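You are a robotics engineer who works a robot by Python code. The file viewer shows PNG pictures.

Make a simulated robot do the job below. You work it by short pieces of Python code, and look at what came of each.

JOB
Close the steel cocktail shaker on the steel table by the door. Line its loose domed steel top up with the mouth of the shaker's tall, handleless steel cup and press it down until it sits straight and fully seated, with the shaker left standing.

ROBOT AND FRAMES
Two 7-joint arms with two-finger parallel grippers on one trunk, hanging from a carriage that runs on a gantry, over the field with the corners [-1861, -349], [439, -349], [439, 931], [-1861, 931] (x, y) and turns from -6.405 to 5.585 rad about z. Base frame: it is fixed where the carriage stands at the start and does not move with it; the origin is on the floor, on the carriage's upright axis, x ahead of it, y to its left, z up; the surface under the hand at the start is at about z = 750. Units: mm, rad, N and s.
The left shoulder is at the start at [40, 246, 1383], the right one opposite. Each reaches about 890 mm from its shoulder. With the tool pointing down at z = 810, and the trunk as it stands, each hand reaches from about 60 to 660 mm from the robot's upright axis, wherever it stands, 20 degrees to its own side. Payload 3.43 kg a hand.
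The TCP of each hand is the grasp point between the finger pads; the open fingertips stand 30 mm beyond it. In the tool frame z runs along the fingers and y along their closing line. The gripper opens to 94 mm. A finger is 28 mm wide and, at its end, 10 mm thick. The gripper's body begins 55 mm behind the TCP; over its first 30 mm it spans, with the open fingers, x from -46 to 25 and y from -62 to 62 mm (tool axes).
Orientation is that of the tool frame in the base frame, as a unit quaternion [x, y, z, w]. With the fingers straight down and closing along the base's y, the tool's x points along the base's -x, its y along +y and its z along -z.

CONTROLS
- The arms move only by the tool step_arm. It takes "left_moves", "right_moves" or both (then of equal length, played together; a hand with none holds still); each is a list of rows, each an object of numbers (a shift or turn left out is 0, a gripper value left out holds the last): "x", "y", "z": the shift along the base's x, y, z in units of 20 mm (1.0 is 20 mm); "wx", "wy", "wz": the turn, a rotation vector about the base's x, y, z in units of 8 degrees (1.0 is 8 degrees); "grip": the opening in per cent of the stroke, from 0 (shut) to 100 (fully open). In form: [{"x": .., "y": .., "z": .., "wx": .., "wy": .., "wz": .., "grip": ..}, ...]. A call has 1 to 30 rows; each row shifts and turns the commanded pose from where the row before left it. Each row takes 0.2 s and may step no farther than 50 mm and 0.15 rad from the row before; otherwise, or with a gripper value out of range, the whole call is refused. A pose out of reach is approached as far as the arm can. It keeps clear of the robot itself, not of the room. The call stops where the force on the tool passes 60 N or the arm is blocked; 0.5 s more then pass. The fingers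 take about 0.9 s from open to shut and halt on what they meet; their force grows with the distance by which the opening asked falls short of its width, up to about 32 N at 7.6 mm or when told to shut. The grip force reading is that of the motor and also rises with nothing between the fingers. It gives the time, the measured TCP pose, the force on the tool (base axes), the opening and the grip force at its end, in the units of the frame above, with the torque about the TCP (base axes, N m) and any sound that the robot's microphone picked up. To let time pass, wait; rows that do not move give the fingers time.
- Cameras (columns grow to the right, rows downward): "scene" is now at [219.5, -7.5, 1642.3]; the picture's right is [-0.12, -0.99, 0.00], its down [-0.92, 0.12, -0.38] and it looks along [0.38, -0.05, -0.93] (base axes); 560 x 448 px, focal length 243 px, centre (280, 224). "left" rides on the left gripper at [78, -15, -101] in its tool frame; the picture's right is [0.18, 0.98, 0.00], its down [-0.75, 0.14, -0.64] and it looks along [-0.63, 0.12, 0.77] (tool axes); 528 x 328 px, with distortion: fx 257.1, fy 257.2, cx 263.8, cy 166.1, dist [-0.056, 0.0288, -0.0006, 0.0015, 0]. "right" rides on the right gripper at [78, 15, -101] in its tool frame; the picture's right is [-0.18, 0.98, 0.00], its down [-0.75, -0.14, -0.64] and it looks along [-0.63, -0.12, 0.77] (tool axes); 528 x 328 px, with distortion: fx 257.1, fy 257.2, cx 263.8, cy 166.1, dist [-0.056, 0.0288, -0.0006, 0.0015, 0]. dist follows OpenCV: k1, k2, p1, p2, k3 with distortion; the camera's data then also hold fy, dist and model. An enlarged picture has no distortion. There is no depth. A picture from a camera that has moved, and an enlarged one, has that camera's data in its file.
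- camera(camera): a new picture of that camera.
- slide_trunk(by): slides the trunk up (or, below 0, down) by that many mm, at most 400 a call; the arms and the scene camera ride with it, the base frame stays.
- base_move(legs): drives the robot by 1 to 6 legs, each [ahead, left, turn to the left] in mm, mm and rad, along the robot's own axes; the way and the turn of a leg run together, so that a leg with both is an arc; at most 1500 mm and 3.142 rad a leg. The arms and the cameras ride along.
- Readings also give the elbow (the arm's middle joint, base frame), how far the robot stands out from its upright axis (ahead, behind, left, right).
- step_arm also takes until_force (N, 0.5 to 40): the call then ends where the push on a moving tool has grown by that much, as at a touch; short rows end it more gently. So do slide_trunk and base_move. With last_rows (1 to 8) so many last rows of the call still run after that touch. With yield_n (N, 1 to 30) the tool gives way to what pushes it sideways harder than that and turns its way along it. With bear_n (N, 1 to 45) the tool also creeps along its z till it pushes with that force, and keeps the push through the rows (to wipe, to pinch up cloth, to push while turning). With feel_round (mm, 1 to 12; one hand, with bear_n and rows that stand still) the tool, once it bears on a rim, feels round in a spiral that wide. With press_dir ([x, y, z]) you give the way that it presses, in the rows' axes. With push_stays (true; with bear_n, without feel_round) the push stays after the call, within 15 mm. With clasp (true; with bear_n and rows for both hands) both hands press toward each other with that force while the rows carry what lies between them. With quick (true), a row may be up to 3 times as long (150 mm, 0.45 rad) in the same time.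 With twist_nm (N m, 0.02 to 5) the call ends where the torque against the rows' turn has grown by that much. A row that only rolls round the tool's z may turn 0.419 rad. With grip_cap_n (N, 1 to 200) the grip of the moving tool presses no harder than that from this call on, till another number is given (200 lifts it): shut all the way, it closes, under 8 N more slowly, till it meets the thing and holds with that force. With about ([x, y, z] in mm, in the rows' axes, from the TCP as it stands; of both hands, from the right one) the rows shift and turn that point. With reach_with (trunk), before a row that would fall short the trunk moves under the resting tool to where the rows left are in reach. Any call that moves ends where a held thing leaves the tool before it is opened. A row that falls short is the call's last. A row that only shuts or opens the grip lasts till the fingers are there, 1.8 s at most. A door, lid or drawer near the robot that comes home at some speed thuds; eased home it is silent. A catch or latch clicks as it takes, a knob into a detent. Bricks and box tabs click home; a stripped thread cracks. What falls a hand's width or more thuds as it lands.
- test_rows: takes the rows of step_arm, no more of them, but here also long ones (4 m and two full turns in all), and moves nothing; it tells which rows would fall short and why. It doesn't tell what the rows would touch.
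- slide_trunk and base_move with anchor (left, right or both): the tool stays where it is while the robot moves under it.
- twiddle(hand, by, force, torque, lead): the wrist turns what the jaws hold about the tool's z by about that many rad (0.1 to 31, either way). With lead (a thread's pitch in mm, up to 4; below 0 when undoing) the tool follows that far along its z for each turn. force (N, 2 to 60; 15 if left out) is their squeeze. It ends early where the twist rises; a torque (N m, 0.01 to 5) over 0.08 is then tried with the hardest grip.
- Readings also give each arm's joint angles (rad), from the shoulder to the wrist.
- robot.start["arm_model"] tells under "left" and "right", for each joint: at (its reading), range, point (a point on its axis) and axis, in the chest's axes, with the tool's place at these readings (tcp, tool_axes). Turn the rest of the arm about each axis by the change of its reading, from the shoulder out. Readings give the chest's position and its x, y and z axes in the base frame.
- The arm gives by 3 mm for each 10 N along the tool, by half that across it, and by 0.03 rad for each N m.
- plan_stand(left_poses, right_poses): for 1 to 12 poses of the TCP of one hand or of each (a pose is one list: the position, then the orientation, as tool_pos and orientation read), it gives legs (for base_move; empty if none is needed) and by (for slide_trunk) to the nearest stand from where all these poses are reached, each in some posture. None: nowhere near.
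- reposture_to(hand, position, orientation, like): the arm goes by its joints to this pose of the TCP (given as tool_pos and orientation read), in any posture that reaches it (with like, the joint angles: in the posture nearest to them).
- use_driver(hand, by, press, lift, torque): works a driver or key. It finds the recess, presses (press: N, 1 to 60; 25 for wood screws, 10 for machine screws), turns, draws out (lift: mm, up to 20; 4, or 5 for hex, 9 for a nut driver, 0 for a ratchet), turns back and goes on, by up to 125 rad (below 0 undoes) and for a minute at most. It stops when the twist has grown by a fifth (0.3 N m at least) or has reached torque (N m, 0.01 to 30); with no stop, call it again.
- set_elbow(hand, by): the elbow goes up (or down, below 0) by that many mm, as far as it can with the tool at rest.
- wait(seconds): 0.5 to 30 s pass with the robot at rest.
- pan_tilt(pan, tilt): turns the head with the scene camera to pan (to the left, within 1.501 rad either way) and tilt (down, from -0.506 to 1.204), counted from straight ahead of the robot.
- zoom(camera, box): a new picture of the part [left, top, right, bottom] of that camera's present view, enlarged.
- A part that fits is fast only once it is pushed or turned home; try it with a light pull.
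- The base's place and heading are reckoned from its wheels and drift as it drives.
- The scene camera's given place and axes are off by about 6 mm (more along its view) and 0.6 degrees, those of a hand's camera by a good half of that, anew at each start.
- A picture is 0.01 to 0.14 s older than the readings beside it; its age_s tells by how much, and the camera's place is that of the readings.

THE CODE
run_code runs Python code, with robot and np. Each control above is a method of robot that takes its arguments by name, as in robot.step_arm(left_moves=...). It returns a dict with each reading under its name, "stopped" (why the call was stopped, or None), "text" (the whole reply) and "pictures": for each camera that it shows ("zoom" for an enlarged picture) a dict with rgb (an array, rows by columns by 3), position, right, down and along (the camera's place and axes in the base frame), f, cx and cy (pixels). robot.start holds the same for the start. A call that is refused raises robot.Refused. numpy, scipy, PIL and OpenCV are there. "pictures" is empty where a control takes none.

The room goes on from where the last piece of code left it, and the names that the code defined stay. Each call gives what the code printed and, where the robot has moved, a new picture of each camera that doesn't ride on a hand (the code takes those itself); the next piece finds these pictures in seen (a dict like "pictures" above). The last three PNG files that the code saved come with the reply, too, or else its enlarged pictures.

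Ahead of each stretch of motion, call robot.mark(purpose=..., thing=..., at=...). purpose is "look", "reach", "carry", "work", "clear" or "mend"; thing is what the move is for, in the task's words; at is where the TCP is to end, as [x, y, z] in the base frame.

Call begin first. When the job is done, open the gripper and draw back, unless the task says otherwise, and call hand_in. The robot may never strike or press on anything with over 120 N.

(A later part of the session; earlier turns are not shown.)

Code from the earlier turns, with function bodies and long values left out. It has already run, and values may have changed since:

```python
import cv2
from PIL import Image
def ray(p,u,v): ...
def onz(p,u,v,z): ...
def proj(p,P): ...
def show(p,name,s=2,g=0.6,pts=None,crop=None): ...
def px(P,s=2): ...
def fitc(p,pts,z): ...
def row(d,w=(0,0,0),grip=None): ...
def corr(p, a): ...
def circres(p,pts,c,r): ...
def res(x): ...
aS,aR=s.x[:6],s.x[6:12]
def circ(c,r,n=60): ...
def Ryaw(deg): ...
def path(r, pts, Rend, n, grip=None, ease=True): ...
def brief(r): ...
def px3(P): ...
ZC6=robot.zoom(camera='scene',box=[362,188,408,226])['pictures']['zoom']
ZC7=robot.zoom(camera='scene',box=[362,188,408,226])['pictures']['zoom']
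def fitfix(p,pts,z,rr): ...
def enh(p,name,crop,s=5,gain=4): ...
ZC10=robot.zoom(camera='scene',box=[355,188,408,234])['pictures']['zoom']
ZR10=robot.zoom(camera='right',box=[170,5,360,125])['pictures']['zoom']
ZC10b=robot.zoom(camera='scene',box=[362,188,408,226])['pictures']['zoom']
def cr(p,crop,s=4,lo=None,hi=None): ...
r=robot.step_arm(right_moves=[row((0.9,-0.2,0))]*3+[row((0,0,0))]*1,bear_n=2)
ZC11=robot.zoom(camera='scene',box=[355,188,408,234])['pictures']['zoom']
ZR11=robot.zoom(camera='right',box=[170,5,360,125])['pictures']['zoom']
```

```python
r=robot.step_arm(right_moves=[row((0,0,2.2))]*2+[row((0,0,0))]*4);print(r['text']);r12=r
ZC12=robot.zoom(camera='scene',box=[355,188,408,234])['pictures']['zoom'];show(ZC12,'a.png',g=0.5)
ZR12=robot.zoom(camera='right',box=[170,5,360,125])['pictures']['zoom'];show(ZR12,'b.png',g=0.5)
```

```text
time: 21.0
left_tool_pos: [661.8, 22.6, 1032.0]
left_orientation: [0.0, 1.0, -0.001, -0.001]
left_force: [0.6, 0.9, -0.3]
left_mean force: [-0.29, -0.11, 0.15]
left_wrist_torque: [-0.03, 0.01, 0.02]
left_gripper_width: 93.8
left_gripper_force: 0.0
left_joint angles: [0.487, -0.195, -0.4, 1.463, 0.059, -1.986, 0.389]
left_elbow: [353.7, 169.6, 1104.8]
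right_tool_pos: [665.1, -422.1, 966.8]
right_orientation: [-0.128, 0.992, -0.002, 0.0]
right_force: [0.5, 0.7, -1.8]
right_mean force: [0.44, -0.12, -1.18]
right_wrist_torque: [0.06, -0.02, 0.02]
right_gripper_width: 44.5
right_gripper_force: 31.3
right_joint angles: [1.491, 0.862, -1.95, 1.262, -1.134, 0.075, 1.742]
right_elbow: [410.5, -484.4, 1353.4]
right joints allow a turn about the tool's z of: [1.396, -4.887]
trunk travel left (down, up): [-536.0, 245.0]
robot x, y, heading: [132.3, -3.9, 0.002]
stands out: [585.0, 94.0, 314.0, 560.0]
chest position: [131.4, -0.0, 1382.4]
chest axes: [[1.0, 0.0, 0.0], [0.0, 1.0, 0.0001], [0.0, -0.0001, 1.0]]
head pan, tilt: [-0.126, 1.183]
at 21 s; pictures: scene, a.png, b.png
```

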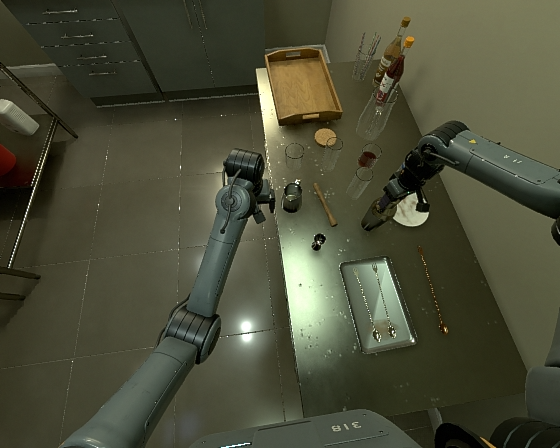

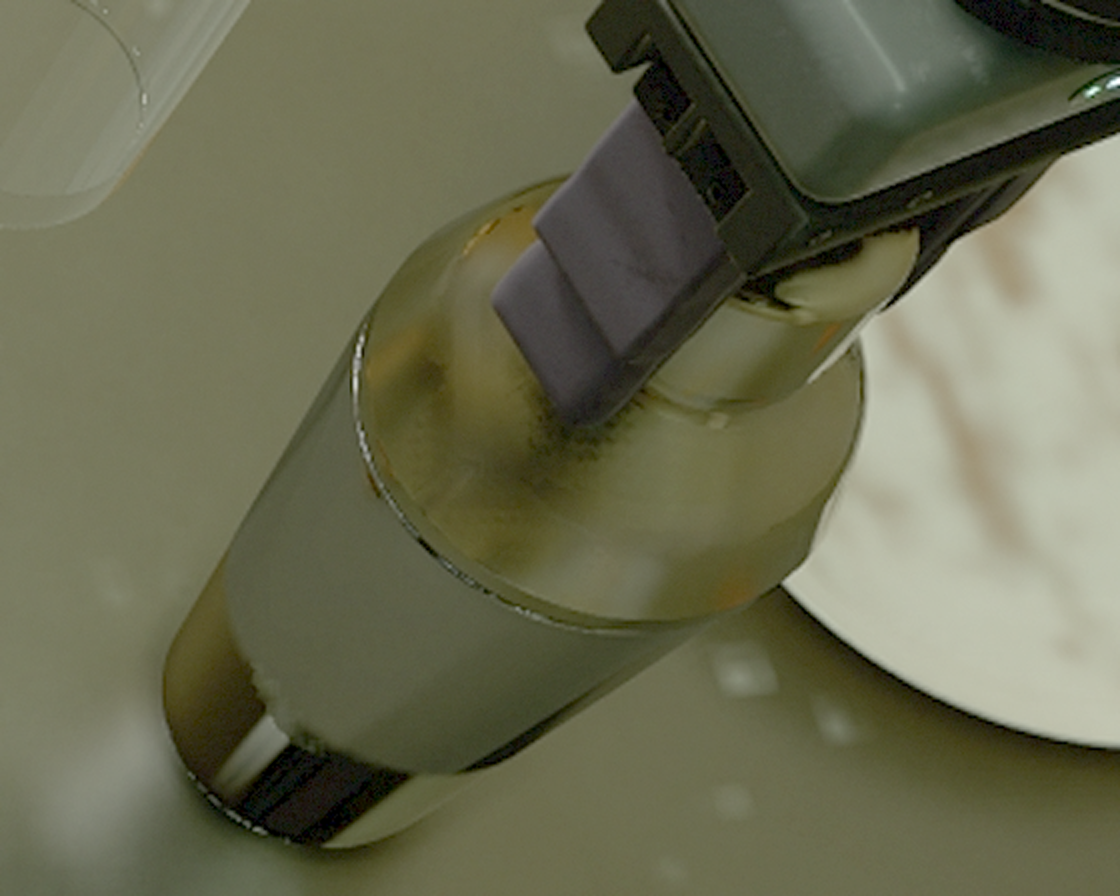

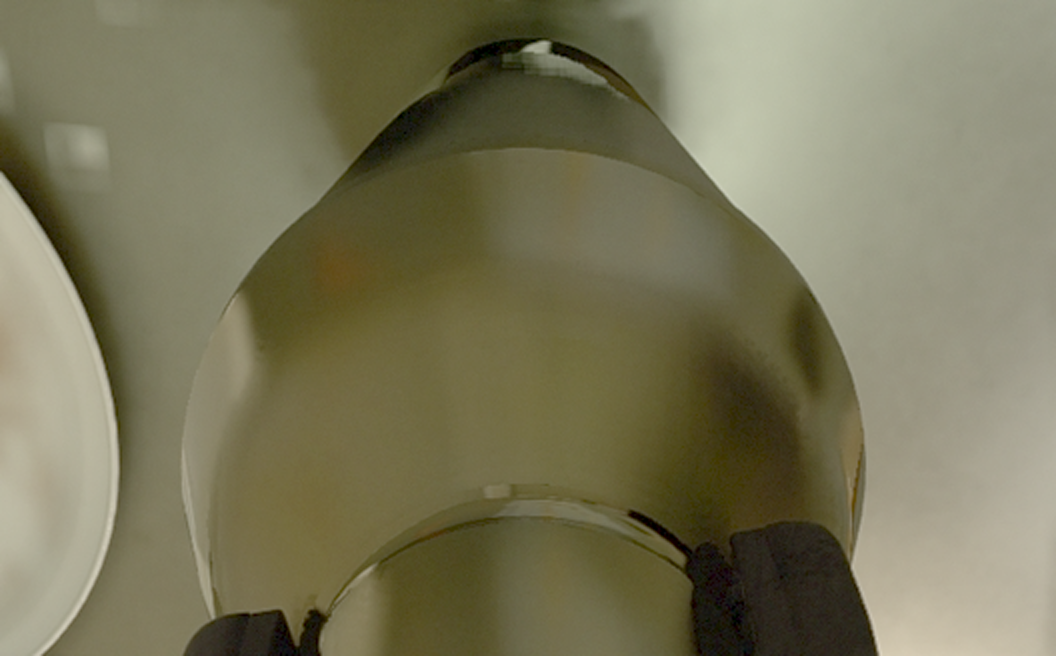

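```python
robot.mark(purpose='work',thing='lift the shaker top clear and press it home again',at=[667,-421,963])
r=robot.step_arm(right_moves=[row((0.7,0.3,5))]*3+[row((0,0,0))]*2);print(r['text']);r13=r
ZC13=robot.zoom(camera='scene',box=[362,188,408,226])['pictures']['zoom'];show(ZC13,'a.png',g=0.5)
ZR13=robot.zoom(camera='right',box=[170,5,360,125])['pictures']['zoom'];show(ZR13,'b.png',g=0.5)
ZR13b=robot.zoom(camera='right',box=[215,5,315,67])['pictures']['zoom'];show(ZR13b,'c.png',g=0.5)
```

```text
time: 22.1
left_tool_pos: [661.6, 22.6, 1031.8]
left_orientation: [0.0, 1.0, -0.001, -0.001]
left_force: [0.0, -1.1, -0.8]
left_mean force: [-0.18, -0.06, -0.02]
left_wrist_torque: [0.01, 0.0, -0.01]
left_gripper_width: 93.8
left_gripper_force: 0.1
left_joint angles: [0.487, -0.195, -0.4, 1.463, 0.059, -1.984, 0.389]
left_elbow: [353.7, 169.6, 1104.8]
right_tool_pos: [666.5, -420.8, 983.0]
right_orientation: [-0.128, 0.992, -0.002, 0.0]
right_force: [-1.0, 0.0, -0.3]
right_mean force: [-0.29, -0.37, -1.41]
right_wrist_torque: [-0.01, -0.02, -0.03]
right_gripper_width: 44.5
right_gripper_force: 31.6
right_joint angles: [1.515, 0.869, -1.939, 1.276, -1.168, 0.077, 1.744]
right_elbow: [409.2, -487.1, 1358.3]
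right joints allow a turn about the tool's z of: [1.396, -4.887]
trunk travel left (down, up): [-536.0, 245.0]
robot x, y, heading: [132.3, -3.9, 0.002]
stands out: [587.0, 94.0, 314.0, 561.0]
chest position: [131.4, -0.0, 1382.4]
chest axes: [[1.0, 0.0, -0.0001], [0.0, 1.0, 0.0001], [0.0001, -0.0001, 1.0]]
head pan, tilt: [-0.126, 1.183]
at 22 s; pictures: scene, a.png, b.png, c.png
```

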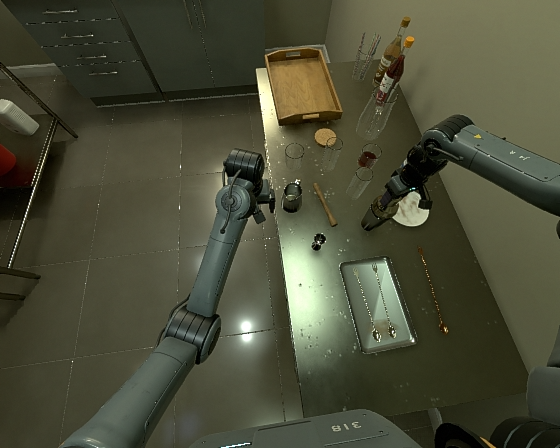

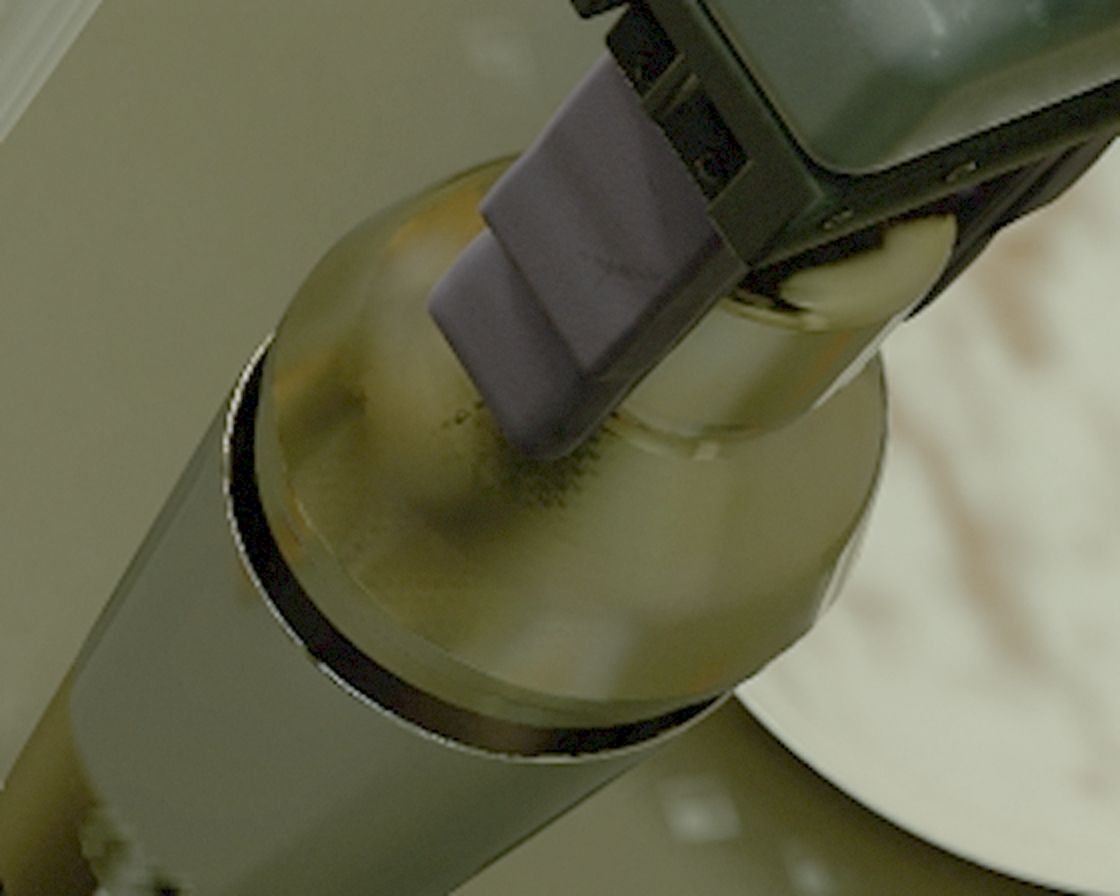

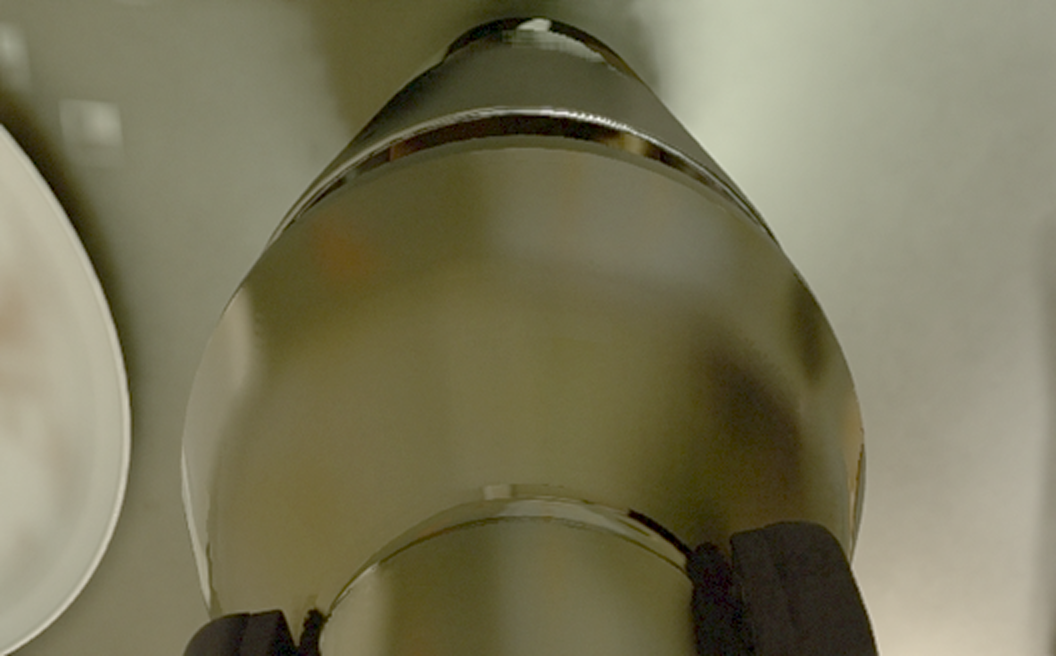

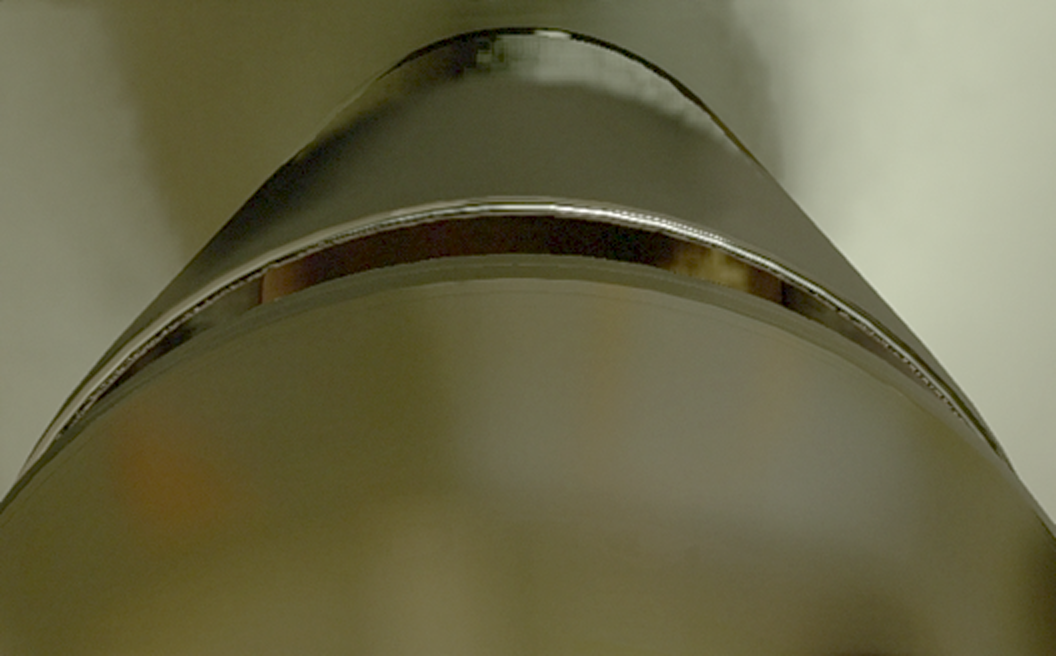

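```python
from scipy.ndimage import map_coordinates,gaussian_filter
def unwrap(p,c,z,rs,angs):
    A,Rr=np.meshgrid(np.radians(angs),rs)
    P=np.stack([c[0]+Rr*np.cos(A),c[1]+Rr*np.sin(A),z+0*A],-1).reshape(-1,3)
    uv=proj(p,P)
    return np.stack([map_coordinates(p['rgb'][...,k].astype(float),[uv[:,1],uv[:,0]],order=1).reshape(A.shape) for k in range(3)],-1)
def avg(cam,box,n=6):
    zs=[robot.zoom(camera=cam,box=box)['pictures']['zoom'] for _ in range(n)]
    q=dict(zs[0]);q['rgb']=np.mean([z['rgb'] for z in zs],0);return q
A13=avg('scene',[362,188,408,226]);B13=avg('right',[215,5,315,67])
def vis(U,lo=10,hi=75): return (np.clip((U-lo)/(hi-lo),0,1)**.8*255).astype(np.uint8)
rs=np.arange(48,20,-0.05);angs=np.arange(30,230,0.2)
U=unwrap(corr(A13,aS),(666,-421.7),892,rs,angs);Image.fromarray(vis(U)).save('a.png')
rs2=np.arange(44,34,-0.02);angs2=np.arange(130,240,0.11)
U2=unwrap(corr(B13,aR),(666,-421.7),892,rs2,angs2);Image.fromarray(vis(U2,10,55)).save('b.png')
Image.fromarray(cr(A13,[100,140,460,400],3)).save('c.png')
```

```text
at 22 s; pictures: a.png, b.png, c.png
```

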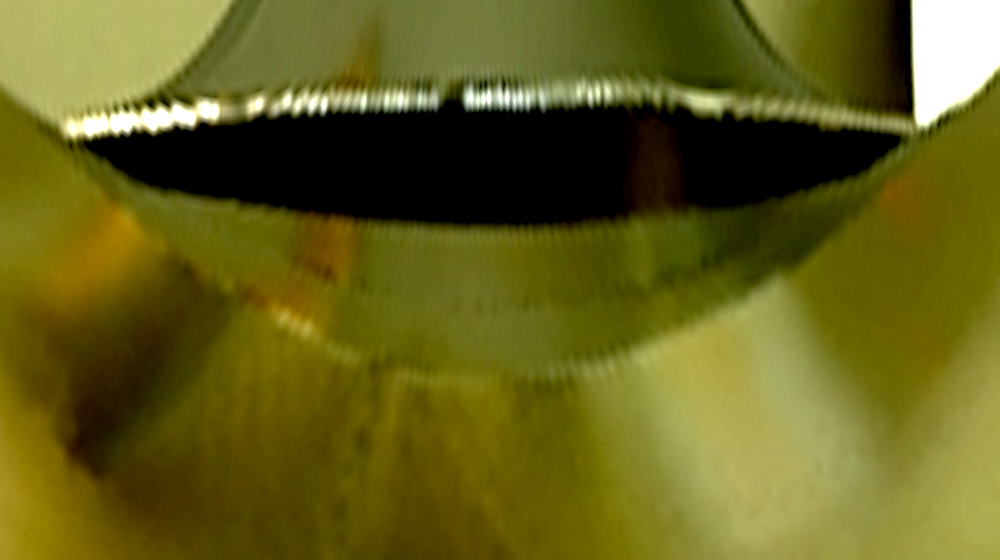

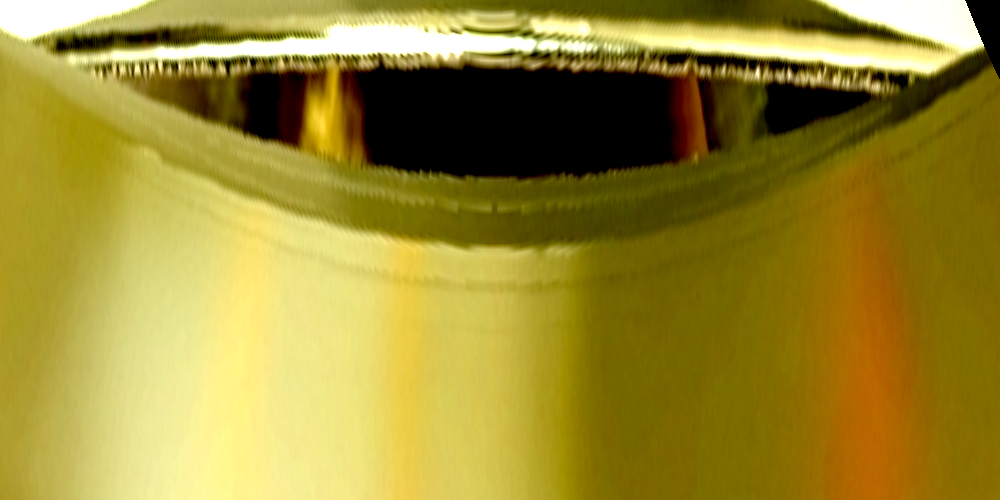

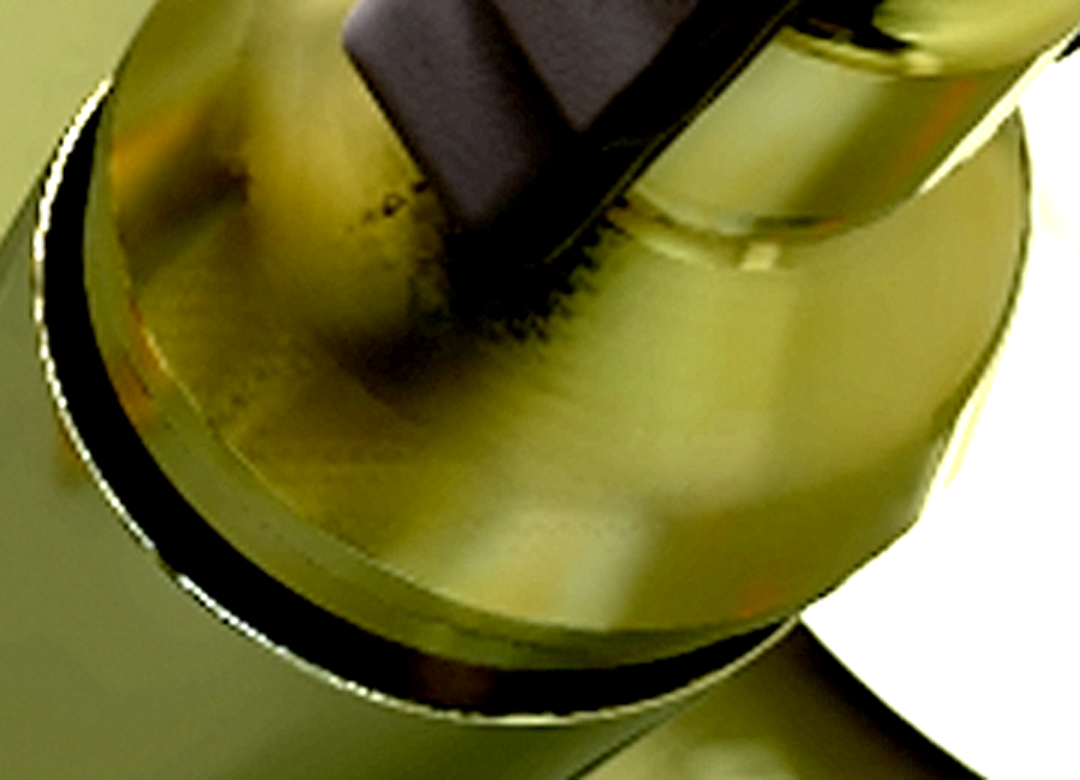

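```python
def back(p,pts,a0,da,r0,dr):
    pts=np.array(pts,float);A=np.radians(a0+da*pts[:,0]);Rr=r0+dr*pts[:,1]
    return proj(p,np.stack([666+Rr*np.cos(A),-421.7+Rr*np.sin(A),892+0*A],1))
q=corr(A13,aS);p=corr(B13,aR)
bs=lambda pts:back(q,pts,30,.2,48,-.05)
bh=lambda pts:back(p,pts,130,.11,44,-.02)
S_rim=bs([(80,128),(200,112),(300,103),(400,100),(500,99),(600,93),(700,100),(800,115),(900,127)])
S_bot=bs([(140,183),(200,197),(300,214),(400,222),(500,225),(600,222),(700,211),(800,188),(850,174)])
S_dot=bs([(85,150),(120,175),(320,275),(420,300),(490,305),(560,305),(640,291),(700,270),(760,243),(880,157),(905,135)])
S_up=bs([(130,220),(200,268),(300,325),(400,373),(490,380),(580,372),(650,348),(720,312),(780,277),(850,220)])
print('rim',fitc(q,S_rim,892))
for nm,pts,zs in (('bot',S_bot,(896,898,900)),('dot',S_dot,(908,910,912,914)),('up',S_up,(914,916,918,920))):
    for z in zs:print(nm,z,fitc(q,pts,z))
H_in=bh([(110,80),(250,74),(400,70),(500,68),(600,70),(750,80),(880,93)])
H_out=bh([(30,42),(100,78),(200,120),(300,150),(400,171),(500,178),(600,174),(700,158),(800,128),(900,92),(980,52)])
H_up=bh([(150,150),(250,197),(350,229),(450,243),(500,245),(600,238),(700,216),(800,180),(900,135)])
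print('rim inner',fitc(p,H_in,892))
for nm,pts,zs in (('out',H_out,(906,908,910,912,914)),('up',H_up,(914,916,918,920))):
    for z in zs:print(nm,z,fitc(p,pts,z))
```

```text
rim (array([ 664.9, -420.4,   41.4]), 0.13)
bot 896 (array([ 666.6, -422.6,   40.2]), 0.08)
bot 898 (array([ 665.8, -421.5,   40.1]), 0.08)
bot 900 (array([ 664.9, -420.4,   40. ]), 0.08)
dot 908 (array([ 666.2, -421.8,   42.9]), 0.21)
dot 910 (array([ 665.4, -420.6,   42.8]), 0.21)
dot 912 (array([ 664.5, -419.5,   42.7]), 0.21)
dot 914 (array([ 663.7, -418.4,   42.5]), 0.21)
up 914 (array([ 666.1, -421.3,   42.9]), 0.18)
up 916 (array([ 665.2, -420.2,   42.8]), 0.18)
up 918 (array([ 664.3, -419.1,   42.7]), 0.18)
up 920 (array([ 663.5, -417.9,   42.6]), 0.18)
rim inner (array([ 664.7, -421.7,   41.3]), 0.02)
out 906 (array([ 667.2, -421.3,   44.6]), 0.01)
out 908 (array([ 666.3, -421.4,   44.1]), 0.01)
out 910 (array([ 665.4, -421.5,   43.6]), 0.01)
out 912 (array([ 664.4, -421.5,   43.1]), 0.01)
out 914 (array([ 663.5, -421.6,   42.5]), 0.01)
up 914 (array([ 665.6, -421.5,   43.4]), 0.03)
up 916 (array([ 664.6, -421.6,   42.9]), 0.03)
up 918 (array([ 663.6, -421.7,   42.4]), 0.03)
up 920 (array([ 662.7, -421.7,   41.8]), 0.03)
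at 22 s; pictures: none, as the robot has not moved
```

```python
robot.mark(purpose='work',thing='press the domed steel top home in the cup',at=[666.5,-421,963])
rows=[row((0,0,-d)) for d in (3,5,5,4,2.5)]+[row((-0.9,0.15,-2.5))]*4
r=robot.step_arm(right_moves=rows);brief(r);print([l for l in r['text'].split('\n') if 'sound' in l or 'hear' in l or 'stopped' in l])
if r['stopped'] is None and r['right_tool_pos'][2]<967:
    r=robot.step_arm(right_moves=[row((-0.5,0,0))]*2+[row((0,0,0))]*4,bear_n=45);print(r['text'])
r14=r
A14=avg('scene',[362,188,408,226],4);B14=avg('right',[215,5,315,67],2)
show(A14,'a.png',g=.5);show(B14,'b.png',g=.5)
Image.fromarray(vis(unwrap(corr(A14,aS),(666,-421.7),892,rs,angs))).save('c.png')
```

```text
{'stopped': None, 'time': 24.3, 'right_tool_pos': [669.6, -420.2, 963.0], 'right_orientation': [-0.129, 0.992, 0.0, 0.003], 'right_force': [-2.9, 0.8, 26.9], 'right_wrist_torque': [0.2, 0.07, 0.05], 'right_gripper_width': 44.8, 'right_gripper_force': 30.8, 'right_joint angles': [1.471, 0.857, -1.932, 1.248, -1.127, 0.073, 1.731], 'right_elbow': [413.6, -482.9, 1348.0], "right joints allow a turn about the tool's z of": [1.396, -4.887], 'chest position': [132.9, -2.0, 1382.7]}
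[]
time: 25.9
left_tool_pos: [664.3, 20.1, 1031.8]
left_orientation: [0.0, 1.0, -0.001, 0.0]
left_force: [-0.4, 0.0, 0.0]
left_mean force: [0.22, 0.19, -0.16]
left_wrist_torque: [-0.02, -0.03, 0.01]
left_gripper_width: 93.8
left_gripper_force: 0.2
left_joint angles: [0.487, -0.195, -0.4, 1.463, 0.059, -1.983, 0.389]
left_elbow: [353.7, 169.6, 1104.8]
right_tool_pos: [669.1, -422.3, 963.5]
right_orientation: [-0.128, 0.992, 0.003, 0.003]
right_force: [-7.3, 1.5, 41.8]
right_mean force: [-6.15, 1.02, 43.6]
right_wrist_torque: [0.16, 0.21, 0.02]
right_gripper_width: 44.8
right_gripper_force: 30.9
right_joint angles: [1.468, 0.859, -1.929, 1.244, -1.129, 0.075, 1.73]
right_elbow: [416.1, -482.8, 1346.6]
right joints allow a turn about the tool's z of: [1.396, -4.887]
trunk travel left (down, up): [-536.0, 245.0]
robot x, y, heading: [132.3, -3.9, 0.002]
stands out: [588.0, 94.0, 312.0, 560.0]
chest position: [133.4, -2.4, 1382.5]
chest axes: [[1.0, 0.0001, 0.0016], [-0.0001, 1.0, -0.0017], [-0.0016, 0.0017, 1.0]]
head pan, tilt: [-0.126, 1.183]
at 26 s; pictures: scene, a.png, b.png, c.png
```

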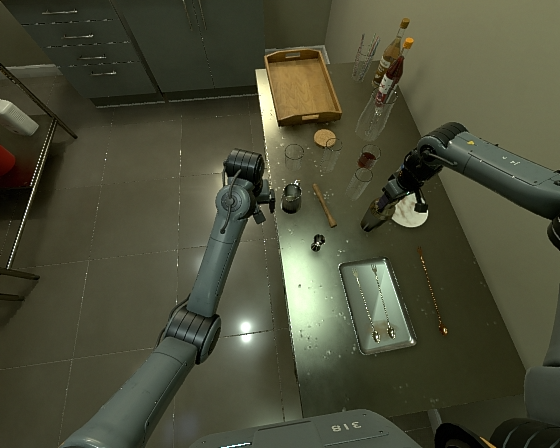

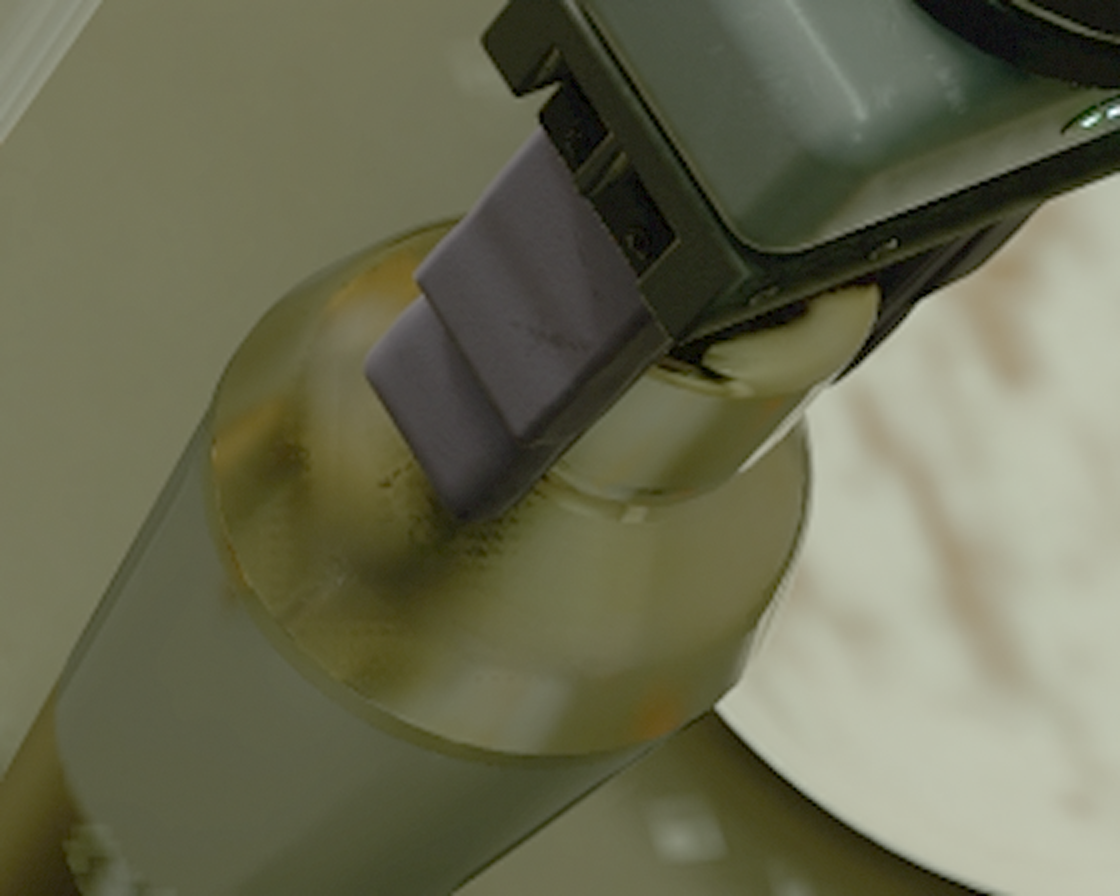

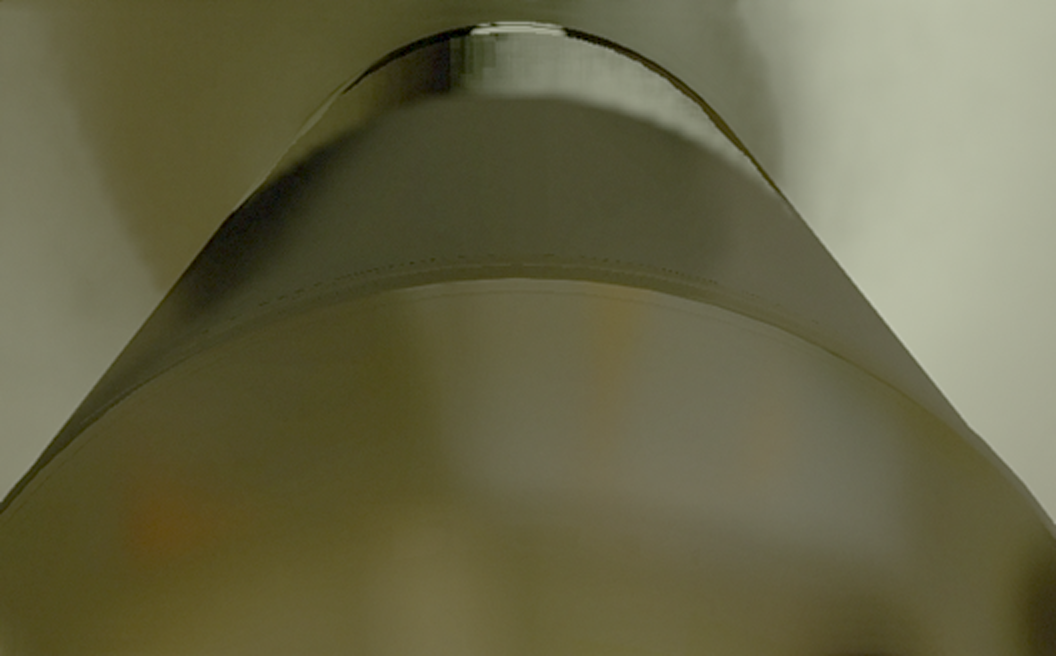

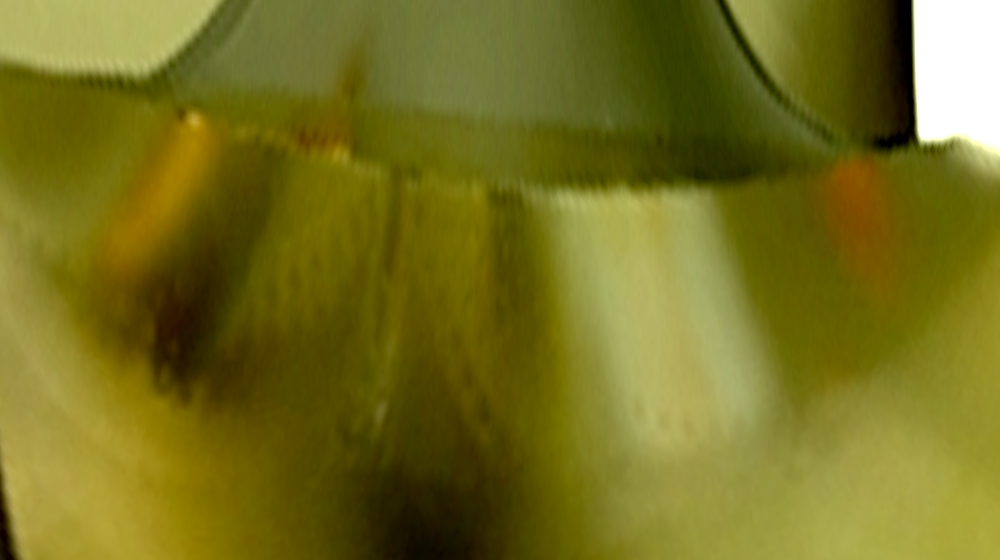

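```python
robot.mark(purpose='work',thing='light pull on the seated shaker top',at=[667,-421,967])
r=robot.step_arm(right_moves=[row((1.5,-0.2,0))]*3+[row((0,0,0))],bear_n=2);brief(r)
A15=avg('scene',[355,188,408,234],2)
r=robot.step_arm(right_moves=[row((0.3,0,2.2))]*2+[row((0,0,0))]*4);print(r['text']);r16=r
A16=avg('scene',[355,188,408,234],2);B16=avg('right',[215,5,315,67],2)
show(A15,'a.png',g=.5);show(A16,'b.png',g=.5);show(B16,'c.png',g=.5)
```

```text
{'stopped': None, 'time': 26.8, 'right_tool_pos': [667.7, -420.4, 964.5], 'right_orientation': [-0.129, 0.992, -0.002, 0.002], 'right_force': [-0.2, 0.0, 1.0], 'right_wrist_torque': [0.07, -0.09, 0.03], 'right_gripper_width': 44.5, 'right_gripper_force': 30.3, 'right_joint angles': [1.471, 0.855, -1.925, 1.241, -1.138, 0.07, 1.726], 'right_elbow': [414.2, -483.4, 1347.2], "right joints allow a turn about the tool's z of": [1.396, -4.887], 'chest position': [131.3, -0.3, 1382.3]}
time: 28.1
left_tool_pos: [662.8, 22.5, 1031.0]
left_orientation: [0.0, 1.0, -0.001, -0.001]
left_force: [0.3, 0.1, -0.9]
left_mean force: [0.1, 0.13, -0.19]
left_wrist_torque: [-0.03, 0.03, -0.03]
left_gripper_width: 93.8
left_gripper_force: 0.1
left_joint angles: [0.487, -0.195, -0.4, 1.463, 0.059, -1.984, 0.389]
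left_elbow: [349.3, 169.9, 1103.7]
right_tool_pos: [668.8, -420.2, 967.0]
right_orientation: [-0.128, 0.992, -0.002, 0.0]
right_force: [0.1, 0.7, -1.2]
right_mean force: [-0.15, -0.39, -1.18]
right_wrist_torque: [0.0, 0.03, 0.0]
right_gripper_width: 44.5
right_gripper_force: 30.8
right_joint angles: [1.475, 0.855, -1.923, 1.243, -1.148, 0.07, 1.728]
right_elbow: [415.0, -483.8, 1348.7]
right joints allow a turn about the tool's z of: [1.396, -4.887]
trunk travel left (down, up): [-535.0, 246.0]
robot x, y, heading: [132.3, -3.9, 0.002]
stands out: [588.0, 94.0, 314.0, 558.0]
chest position: [131.1, -0.3, 1382.6]
chest axes: [[1.0, 0.0, -0.0001], [0.0, 1.0, 0.0001], [0.0001, -0.0001, 1.0]]
head pan, tilt: [-0.126, 1.183]
at 28 s; pictures: scene, a.png, b.png, c.png
```

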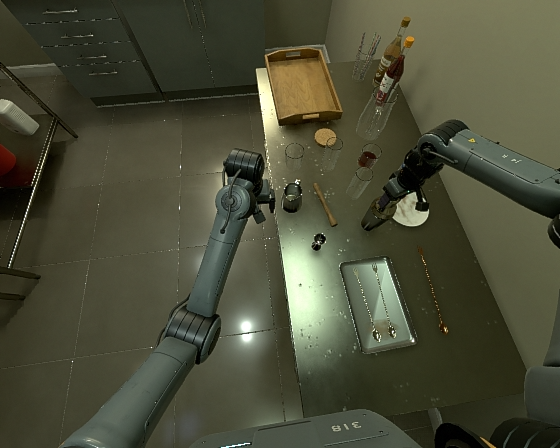

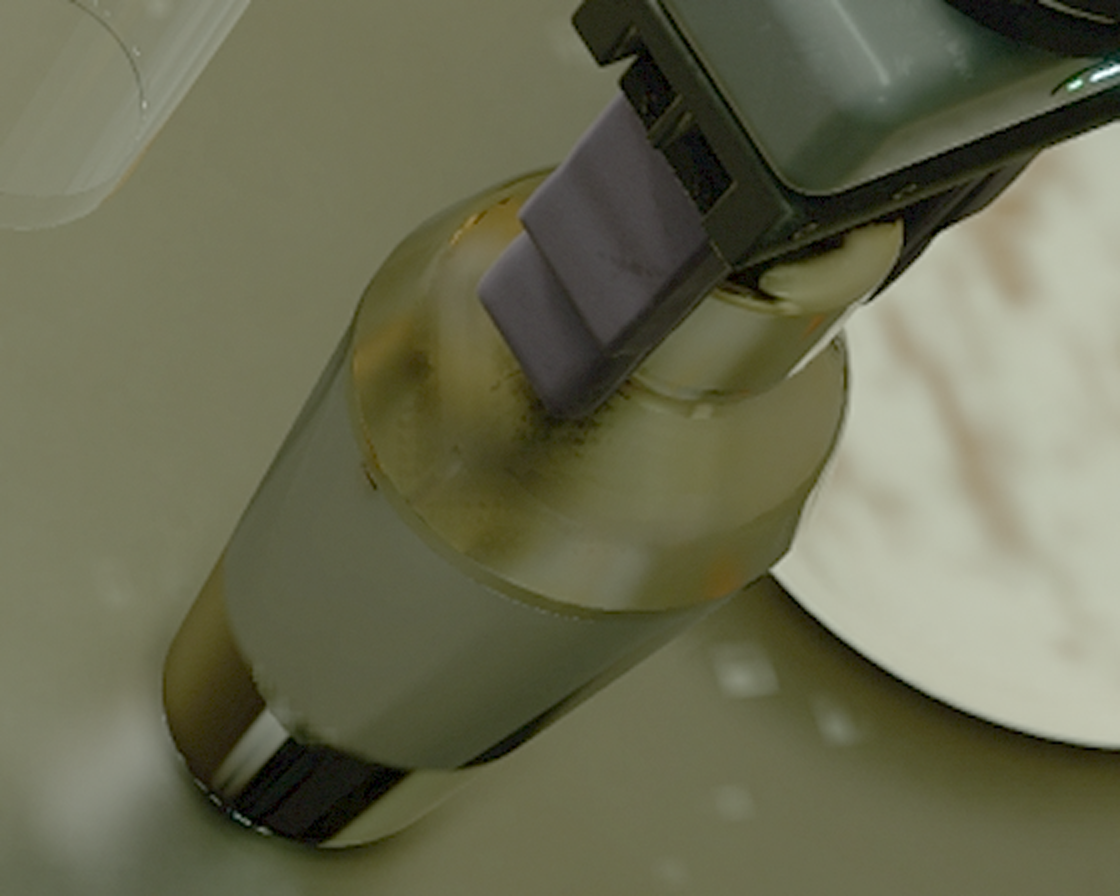

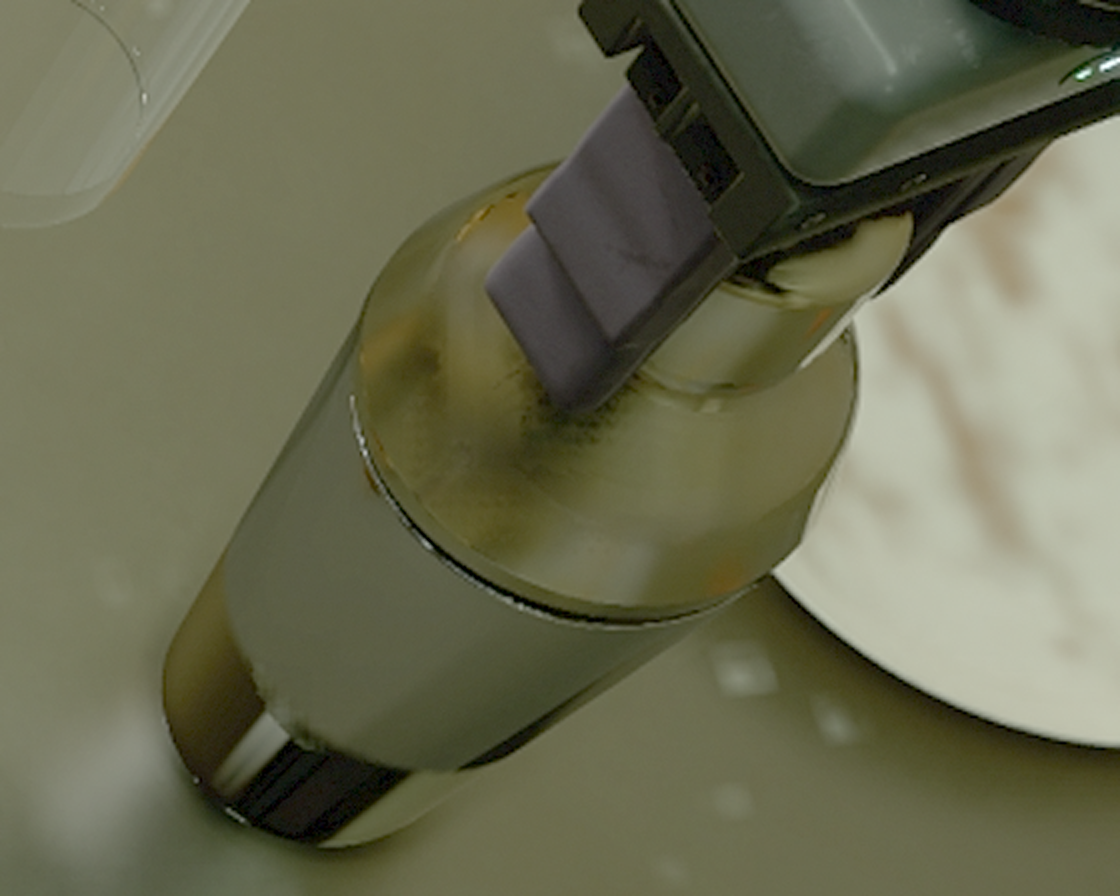

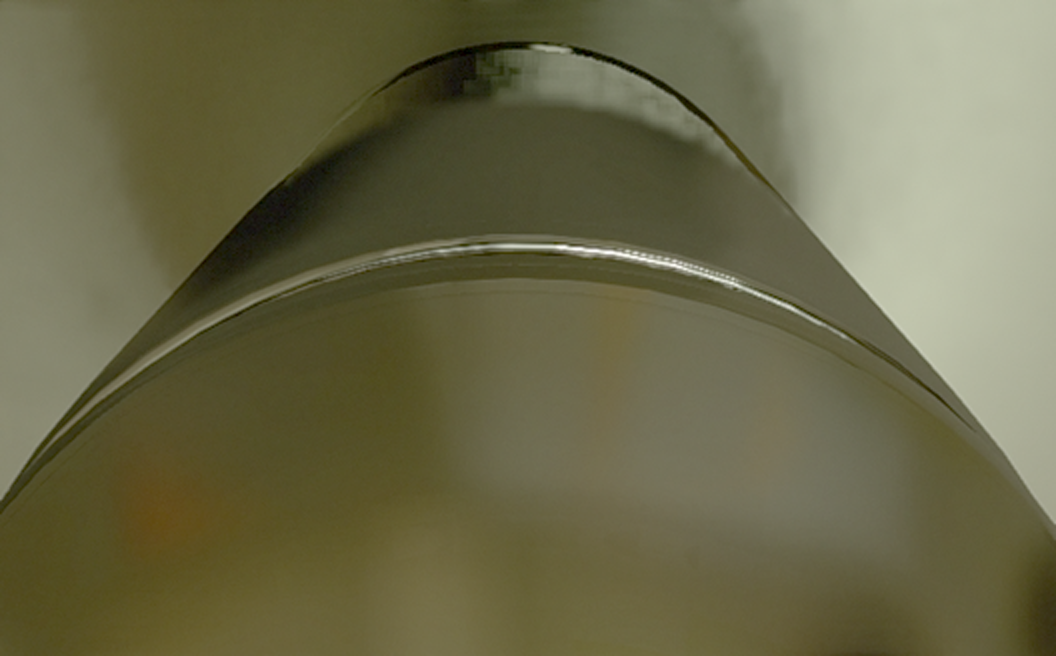

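```python
robot.mark(purpose='work',thing='press the domed steel top home in the cup',at=[667.3,-420.7,963])
rows=[row((-0.45,-0.15,4))]*3+[row((0,0,0))]+[row((0,0,-d)) for d in (4,5,4,3)]+[row((-1.35,0.25,-2.8))]*6+[row((0,0,0))]*2
r=robot.step_arm(right_moves=rows);print(r['text']);r17=r
A17=avg('scene',[355,188,408,234],2);B17=avg('right',[215,5,315,67],2)
show(A17,'a.png',g=.5);show(B17,'b.png',g=.5)
```

```text
time: 31.4
left_tool_pos: [663.7, 20.3, 1030.3]
left_orientation: [0.0, 1.0, -0.001, 0.0]
left_force: [0.4, -0.8, -0.3]
left_mean force: [0.12, -0.03, 0.19]
left_wrist_torque: [0.03, 0.01, 0.02]
left_gripper_width: 93.8
left_gripper_force: 0.0
left_joint angles: [0.485, -0.195, -0.4, 1.461, 0.059, -1.983, 0.389]
left_elbow: [349.3, 169.9, 1103.7]
right_tool_pos: [667.4, -422.6, 963.2]
right_orientation: [-0.128, 0.992, 0.001, 0.009]
right_force: [-2.4, -1.7, 37.3]
right_mean force: [-2.6, -1.41, 37.88]
right_wrist_torque: [0.25, -0.01, 0.06]
right_gripper_width: 44.7
right_gripper_force: 30.9
right_joint angles: [1.454, 0.878, -1.902, 1.267, -1.129, 0.051, 1.73]
right_elbow: [407.1, -485.3, 1345.9]
right joints allow a turn about the tool's z of: [1.396, -4.887]
trunk travel left (down, up): [-535.0, 246.0]
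robot x, y, heading: [132.3, -3.9, 0.002]
stands out: [584.0, 94.0, 312.0, 564.0]
chest position: [132.2, -2.5, 1382.8]
chest axes: [[1.0, 0.0, 0.0019], [0.0, 1.0, -0.0019], [-0.0019, 0.0019, 1.0]]
head pan, tilt: [-0.126, 1.183]
at 31 s; pictures: scene, a.png, b.png
```

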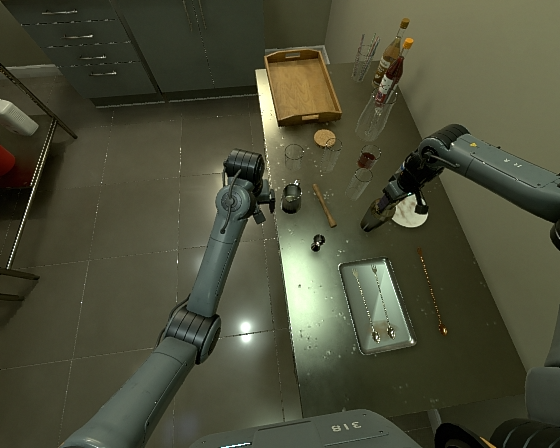

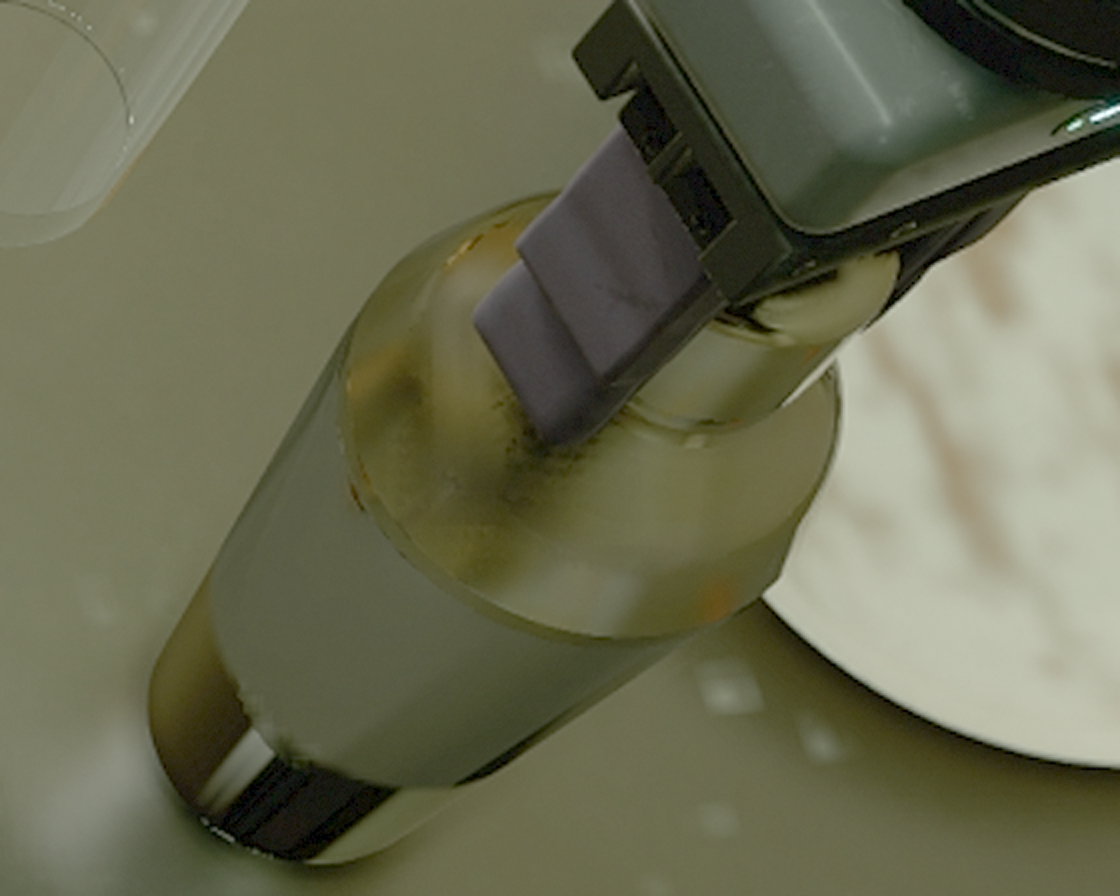

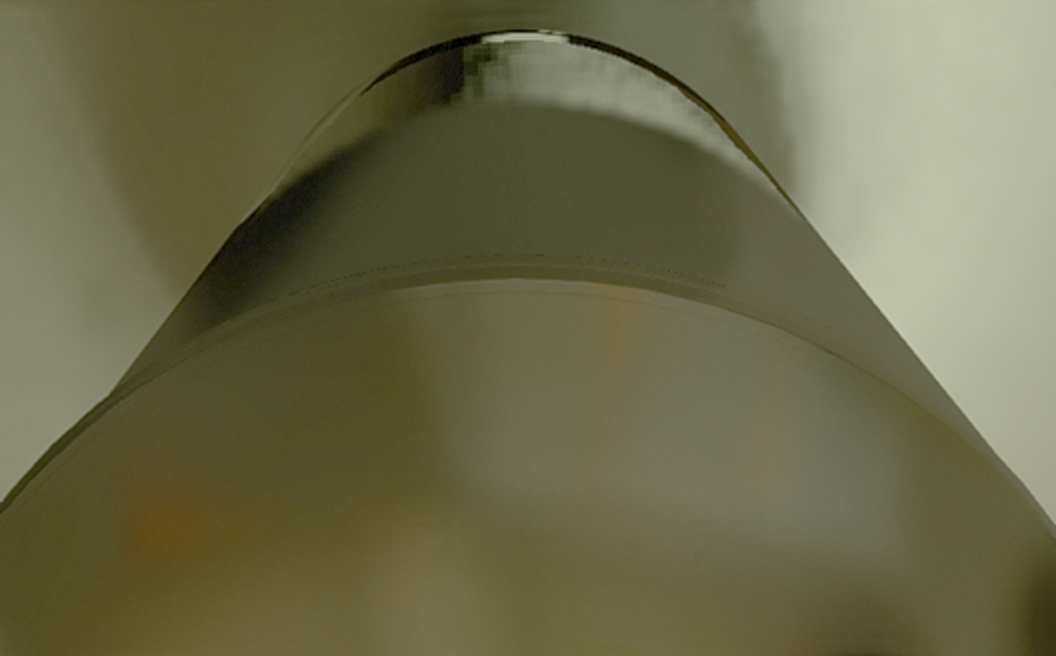

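```python
robot.mark(purpose='clear',thing='closed cocktail shaker',at=[530,-450,1040])
r=robot.step_arm(right_moves=[row((2.4,-0.3,5.0))]*3+[row((0,0,0),grip=100)]);brief(r)
if r['right_gripper_width']>85:
    P=np.array(r['right_tool_pos'])
    rows=path(r,[P+(0,0,70),(530,-450,1040)],Ryaw(15),8)
    t=robot.test_rows(right_moves=rows)['text'];print(t)
    if 'every row' in t:
        r=robot.step_arm(right_moves=rows);print(r['text'])
        R18=robot.camera(camera='right')['pictures']['right']
        uv=proj(R18,[[665,-421,975],[665,-421,750]]);print(uv);c=uv.mean(0)
        B18=avg('right',[int(c[0]-130),int(c[1]-90),int(c[0]+130),int(c[1]+90)],2)
        A18=avg('scene',[355,188,408,234],2)
        show(B18,'a.png',g=.5);show(A18,'b.png',g=.5)
```

```text
{'stopped': None, 'time': 32.9, 'right_tool_pos': [666.1, -422.2, 959.7], 'right_orientation': [-0.128, 0.992, 0.001, -0.002], 'right_force': [0.1, 0.2, -0.5], 'right_wrist_torque': [0.01, 0.01, -0.02], 'right_gripper_width': 94.0, 'right_gripper_force': 0.0, 'right_joint angles': [1.452, 0.855, -1.906, 1.23, -1.148, 0.066, 1.717], 'right_elbow': [414.9, -480.4, 1345.0], "right joints allow a turn about the tool's z of": [1.396, -4.887], 'chest position': [131.4, 0.3, 1383.5]}
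every row is in reach
time: 34.9
left_tool_pos: [662.1, 23.6, 1031.4]
left_orientation: [0.0, 1.0, -0.001, -0.001]
left_force: [1.0, -0.5, -0.5]
left_wrist_torque: [-0.02, -0.02, -0.01]
left_gripper_width: 93.8
left_gripper_force: 0.0
left_joint angles: [0.485, -0.195, -0.4, 1.459, 0.059, -1.979, 0.389]
left_elbow: [349.3, 170.2, 1105.8]
right_tool_pos: [528.5, -452.0, 1041.5]
right_orientation: [-0.13, 0.992, -0.002, 0.003]
right_force: [-0.2, 0.3, 0.2]
right_wrist_torque: [-0.01, 0.0, -0.01]
right_gripper_width: 94.0
right_gripper_force: 0.1
right_joint angles: [1.593, 1.337, -1.845, 1.866, -1.326, -0.073, 1.831]
right_elbow: [278.1, -566.1, 1381.2]
right joints allow a turn about the tool's z of: [1.047, -4.887]
trunk travel left (down, up): [-535.0, 246.0]
robot x, y, heading: [132.3, -3.9, 0.002]
stands out: [581.0, 94.0, 314.0, 640.0]
chest position: [131.3, -0.3, 1385.5]
chest axes: [[1.0, 0.0001, 0.0], [-0.0001, 1.0, 0.0], [0.0, 0.0, 1.0]]
head pan, tilt: [-0.126, 1.183]
[[281.63524149 222.95889171]
 [275.17493725 116.13678567]]
at 35 s; pictures: scene, a.png, b.png
```

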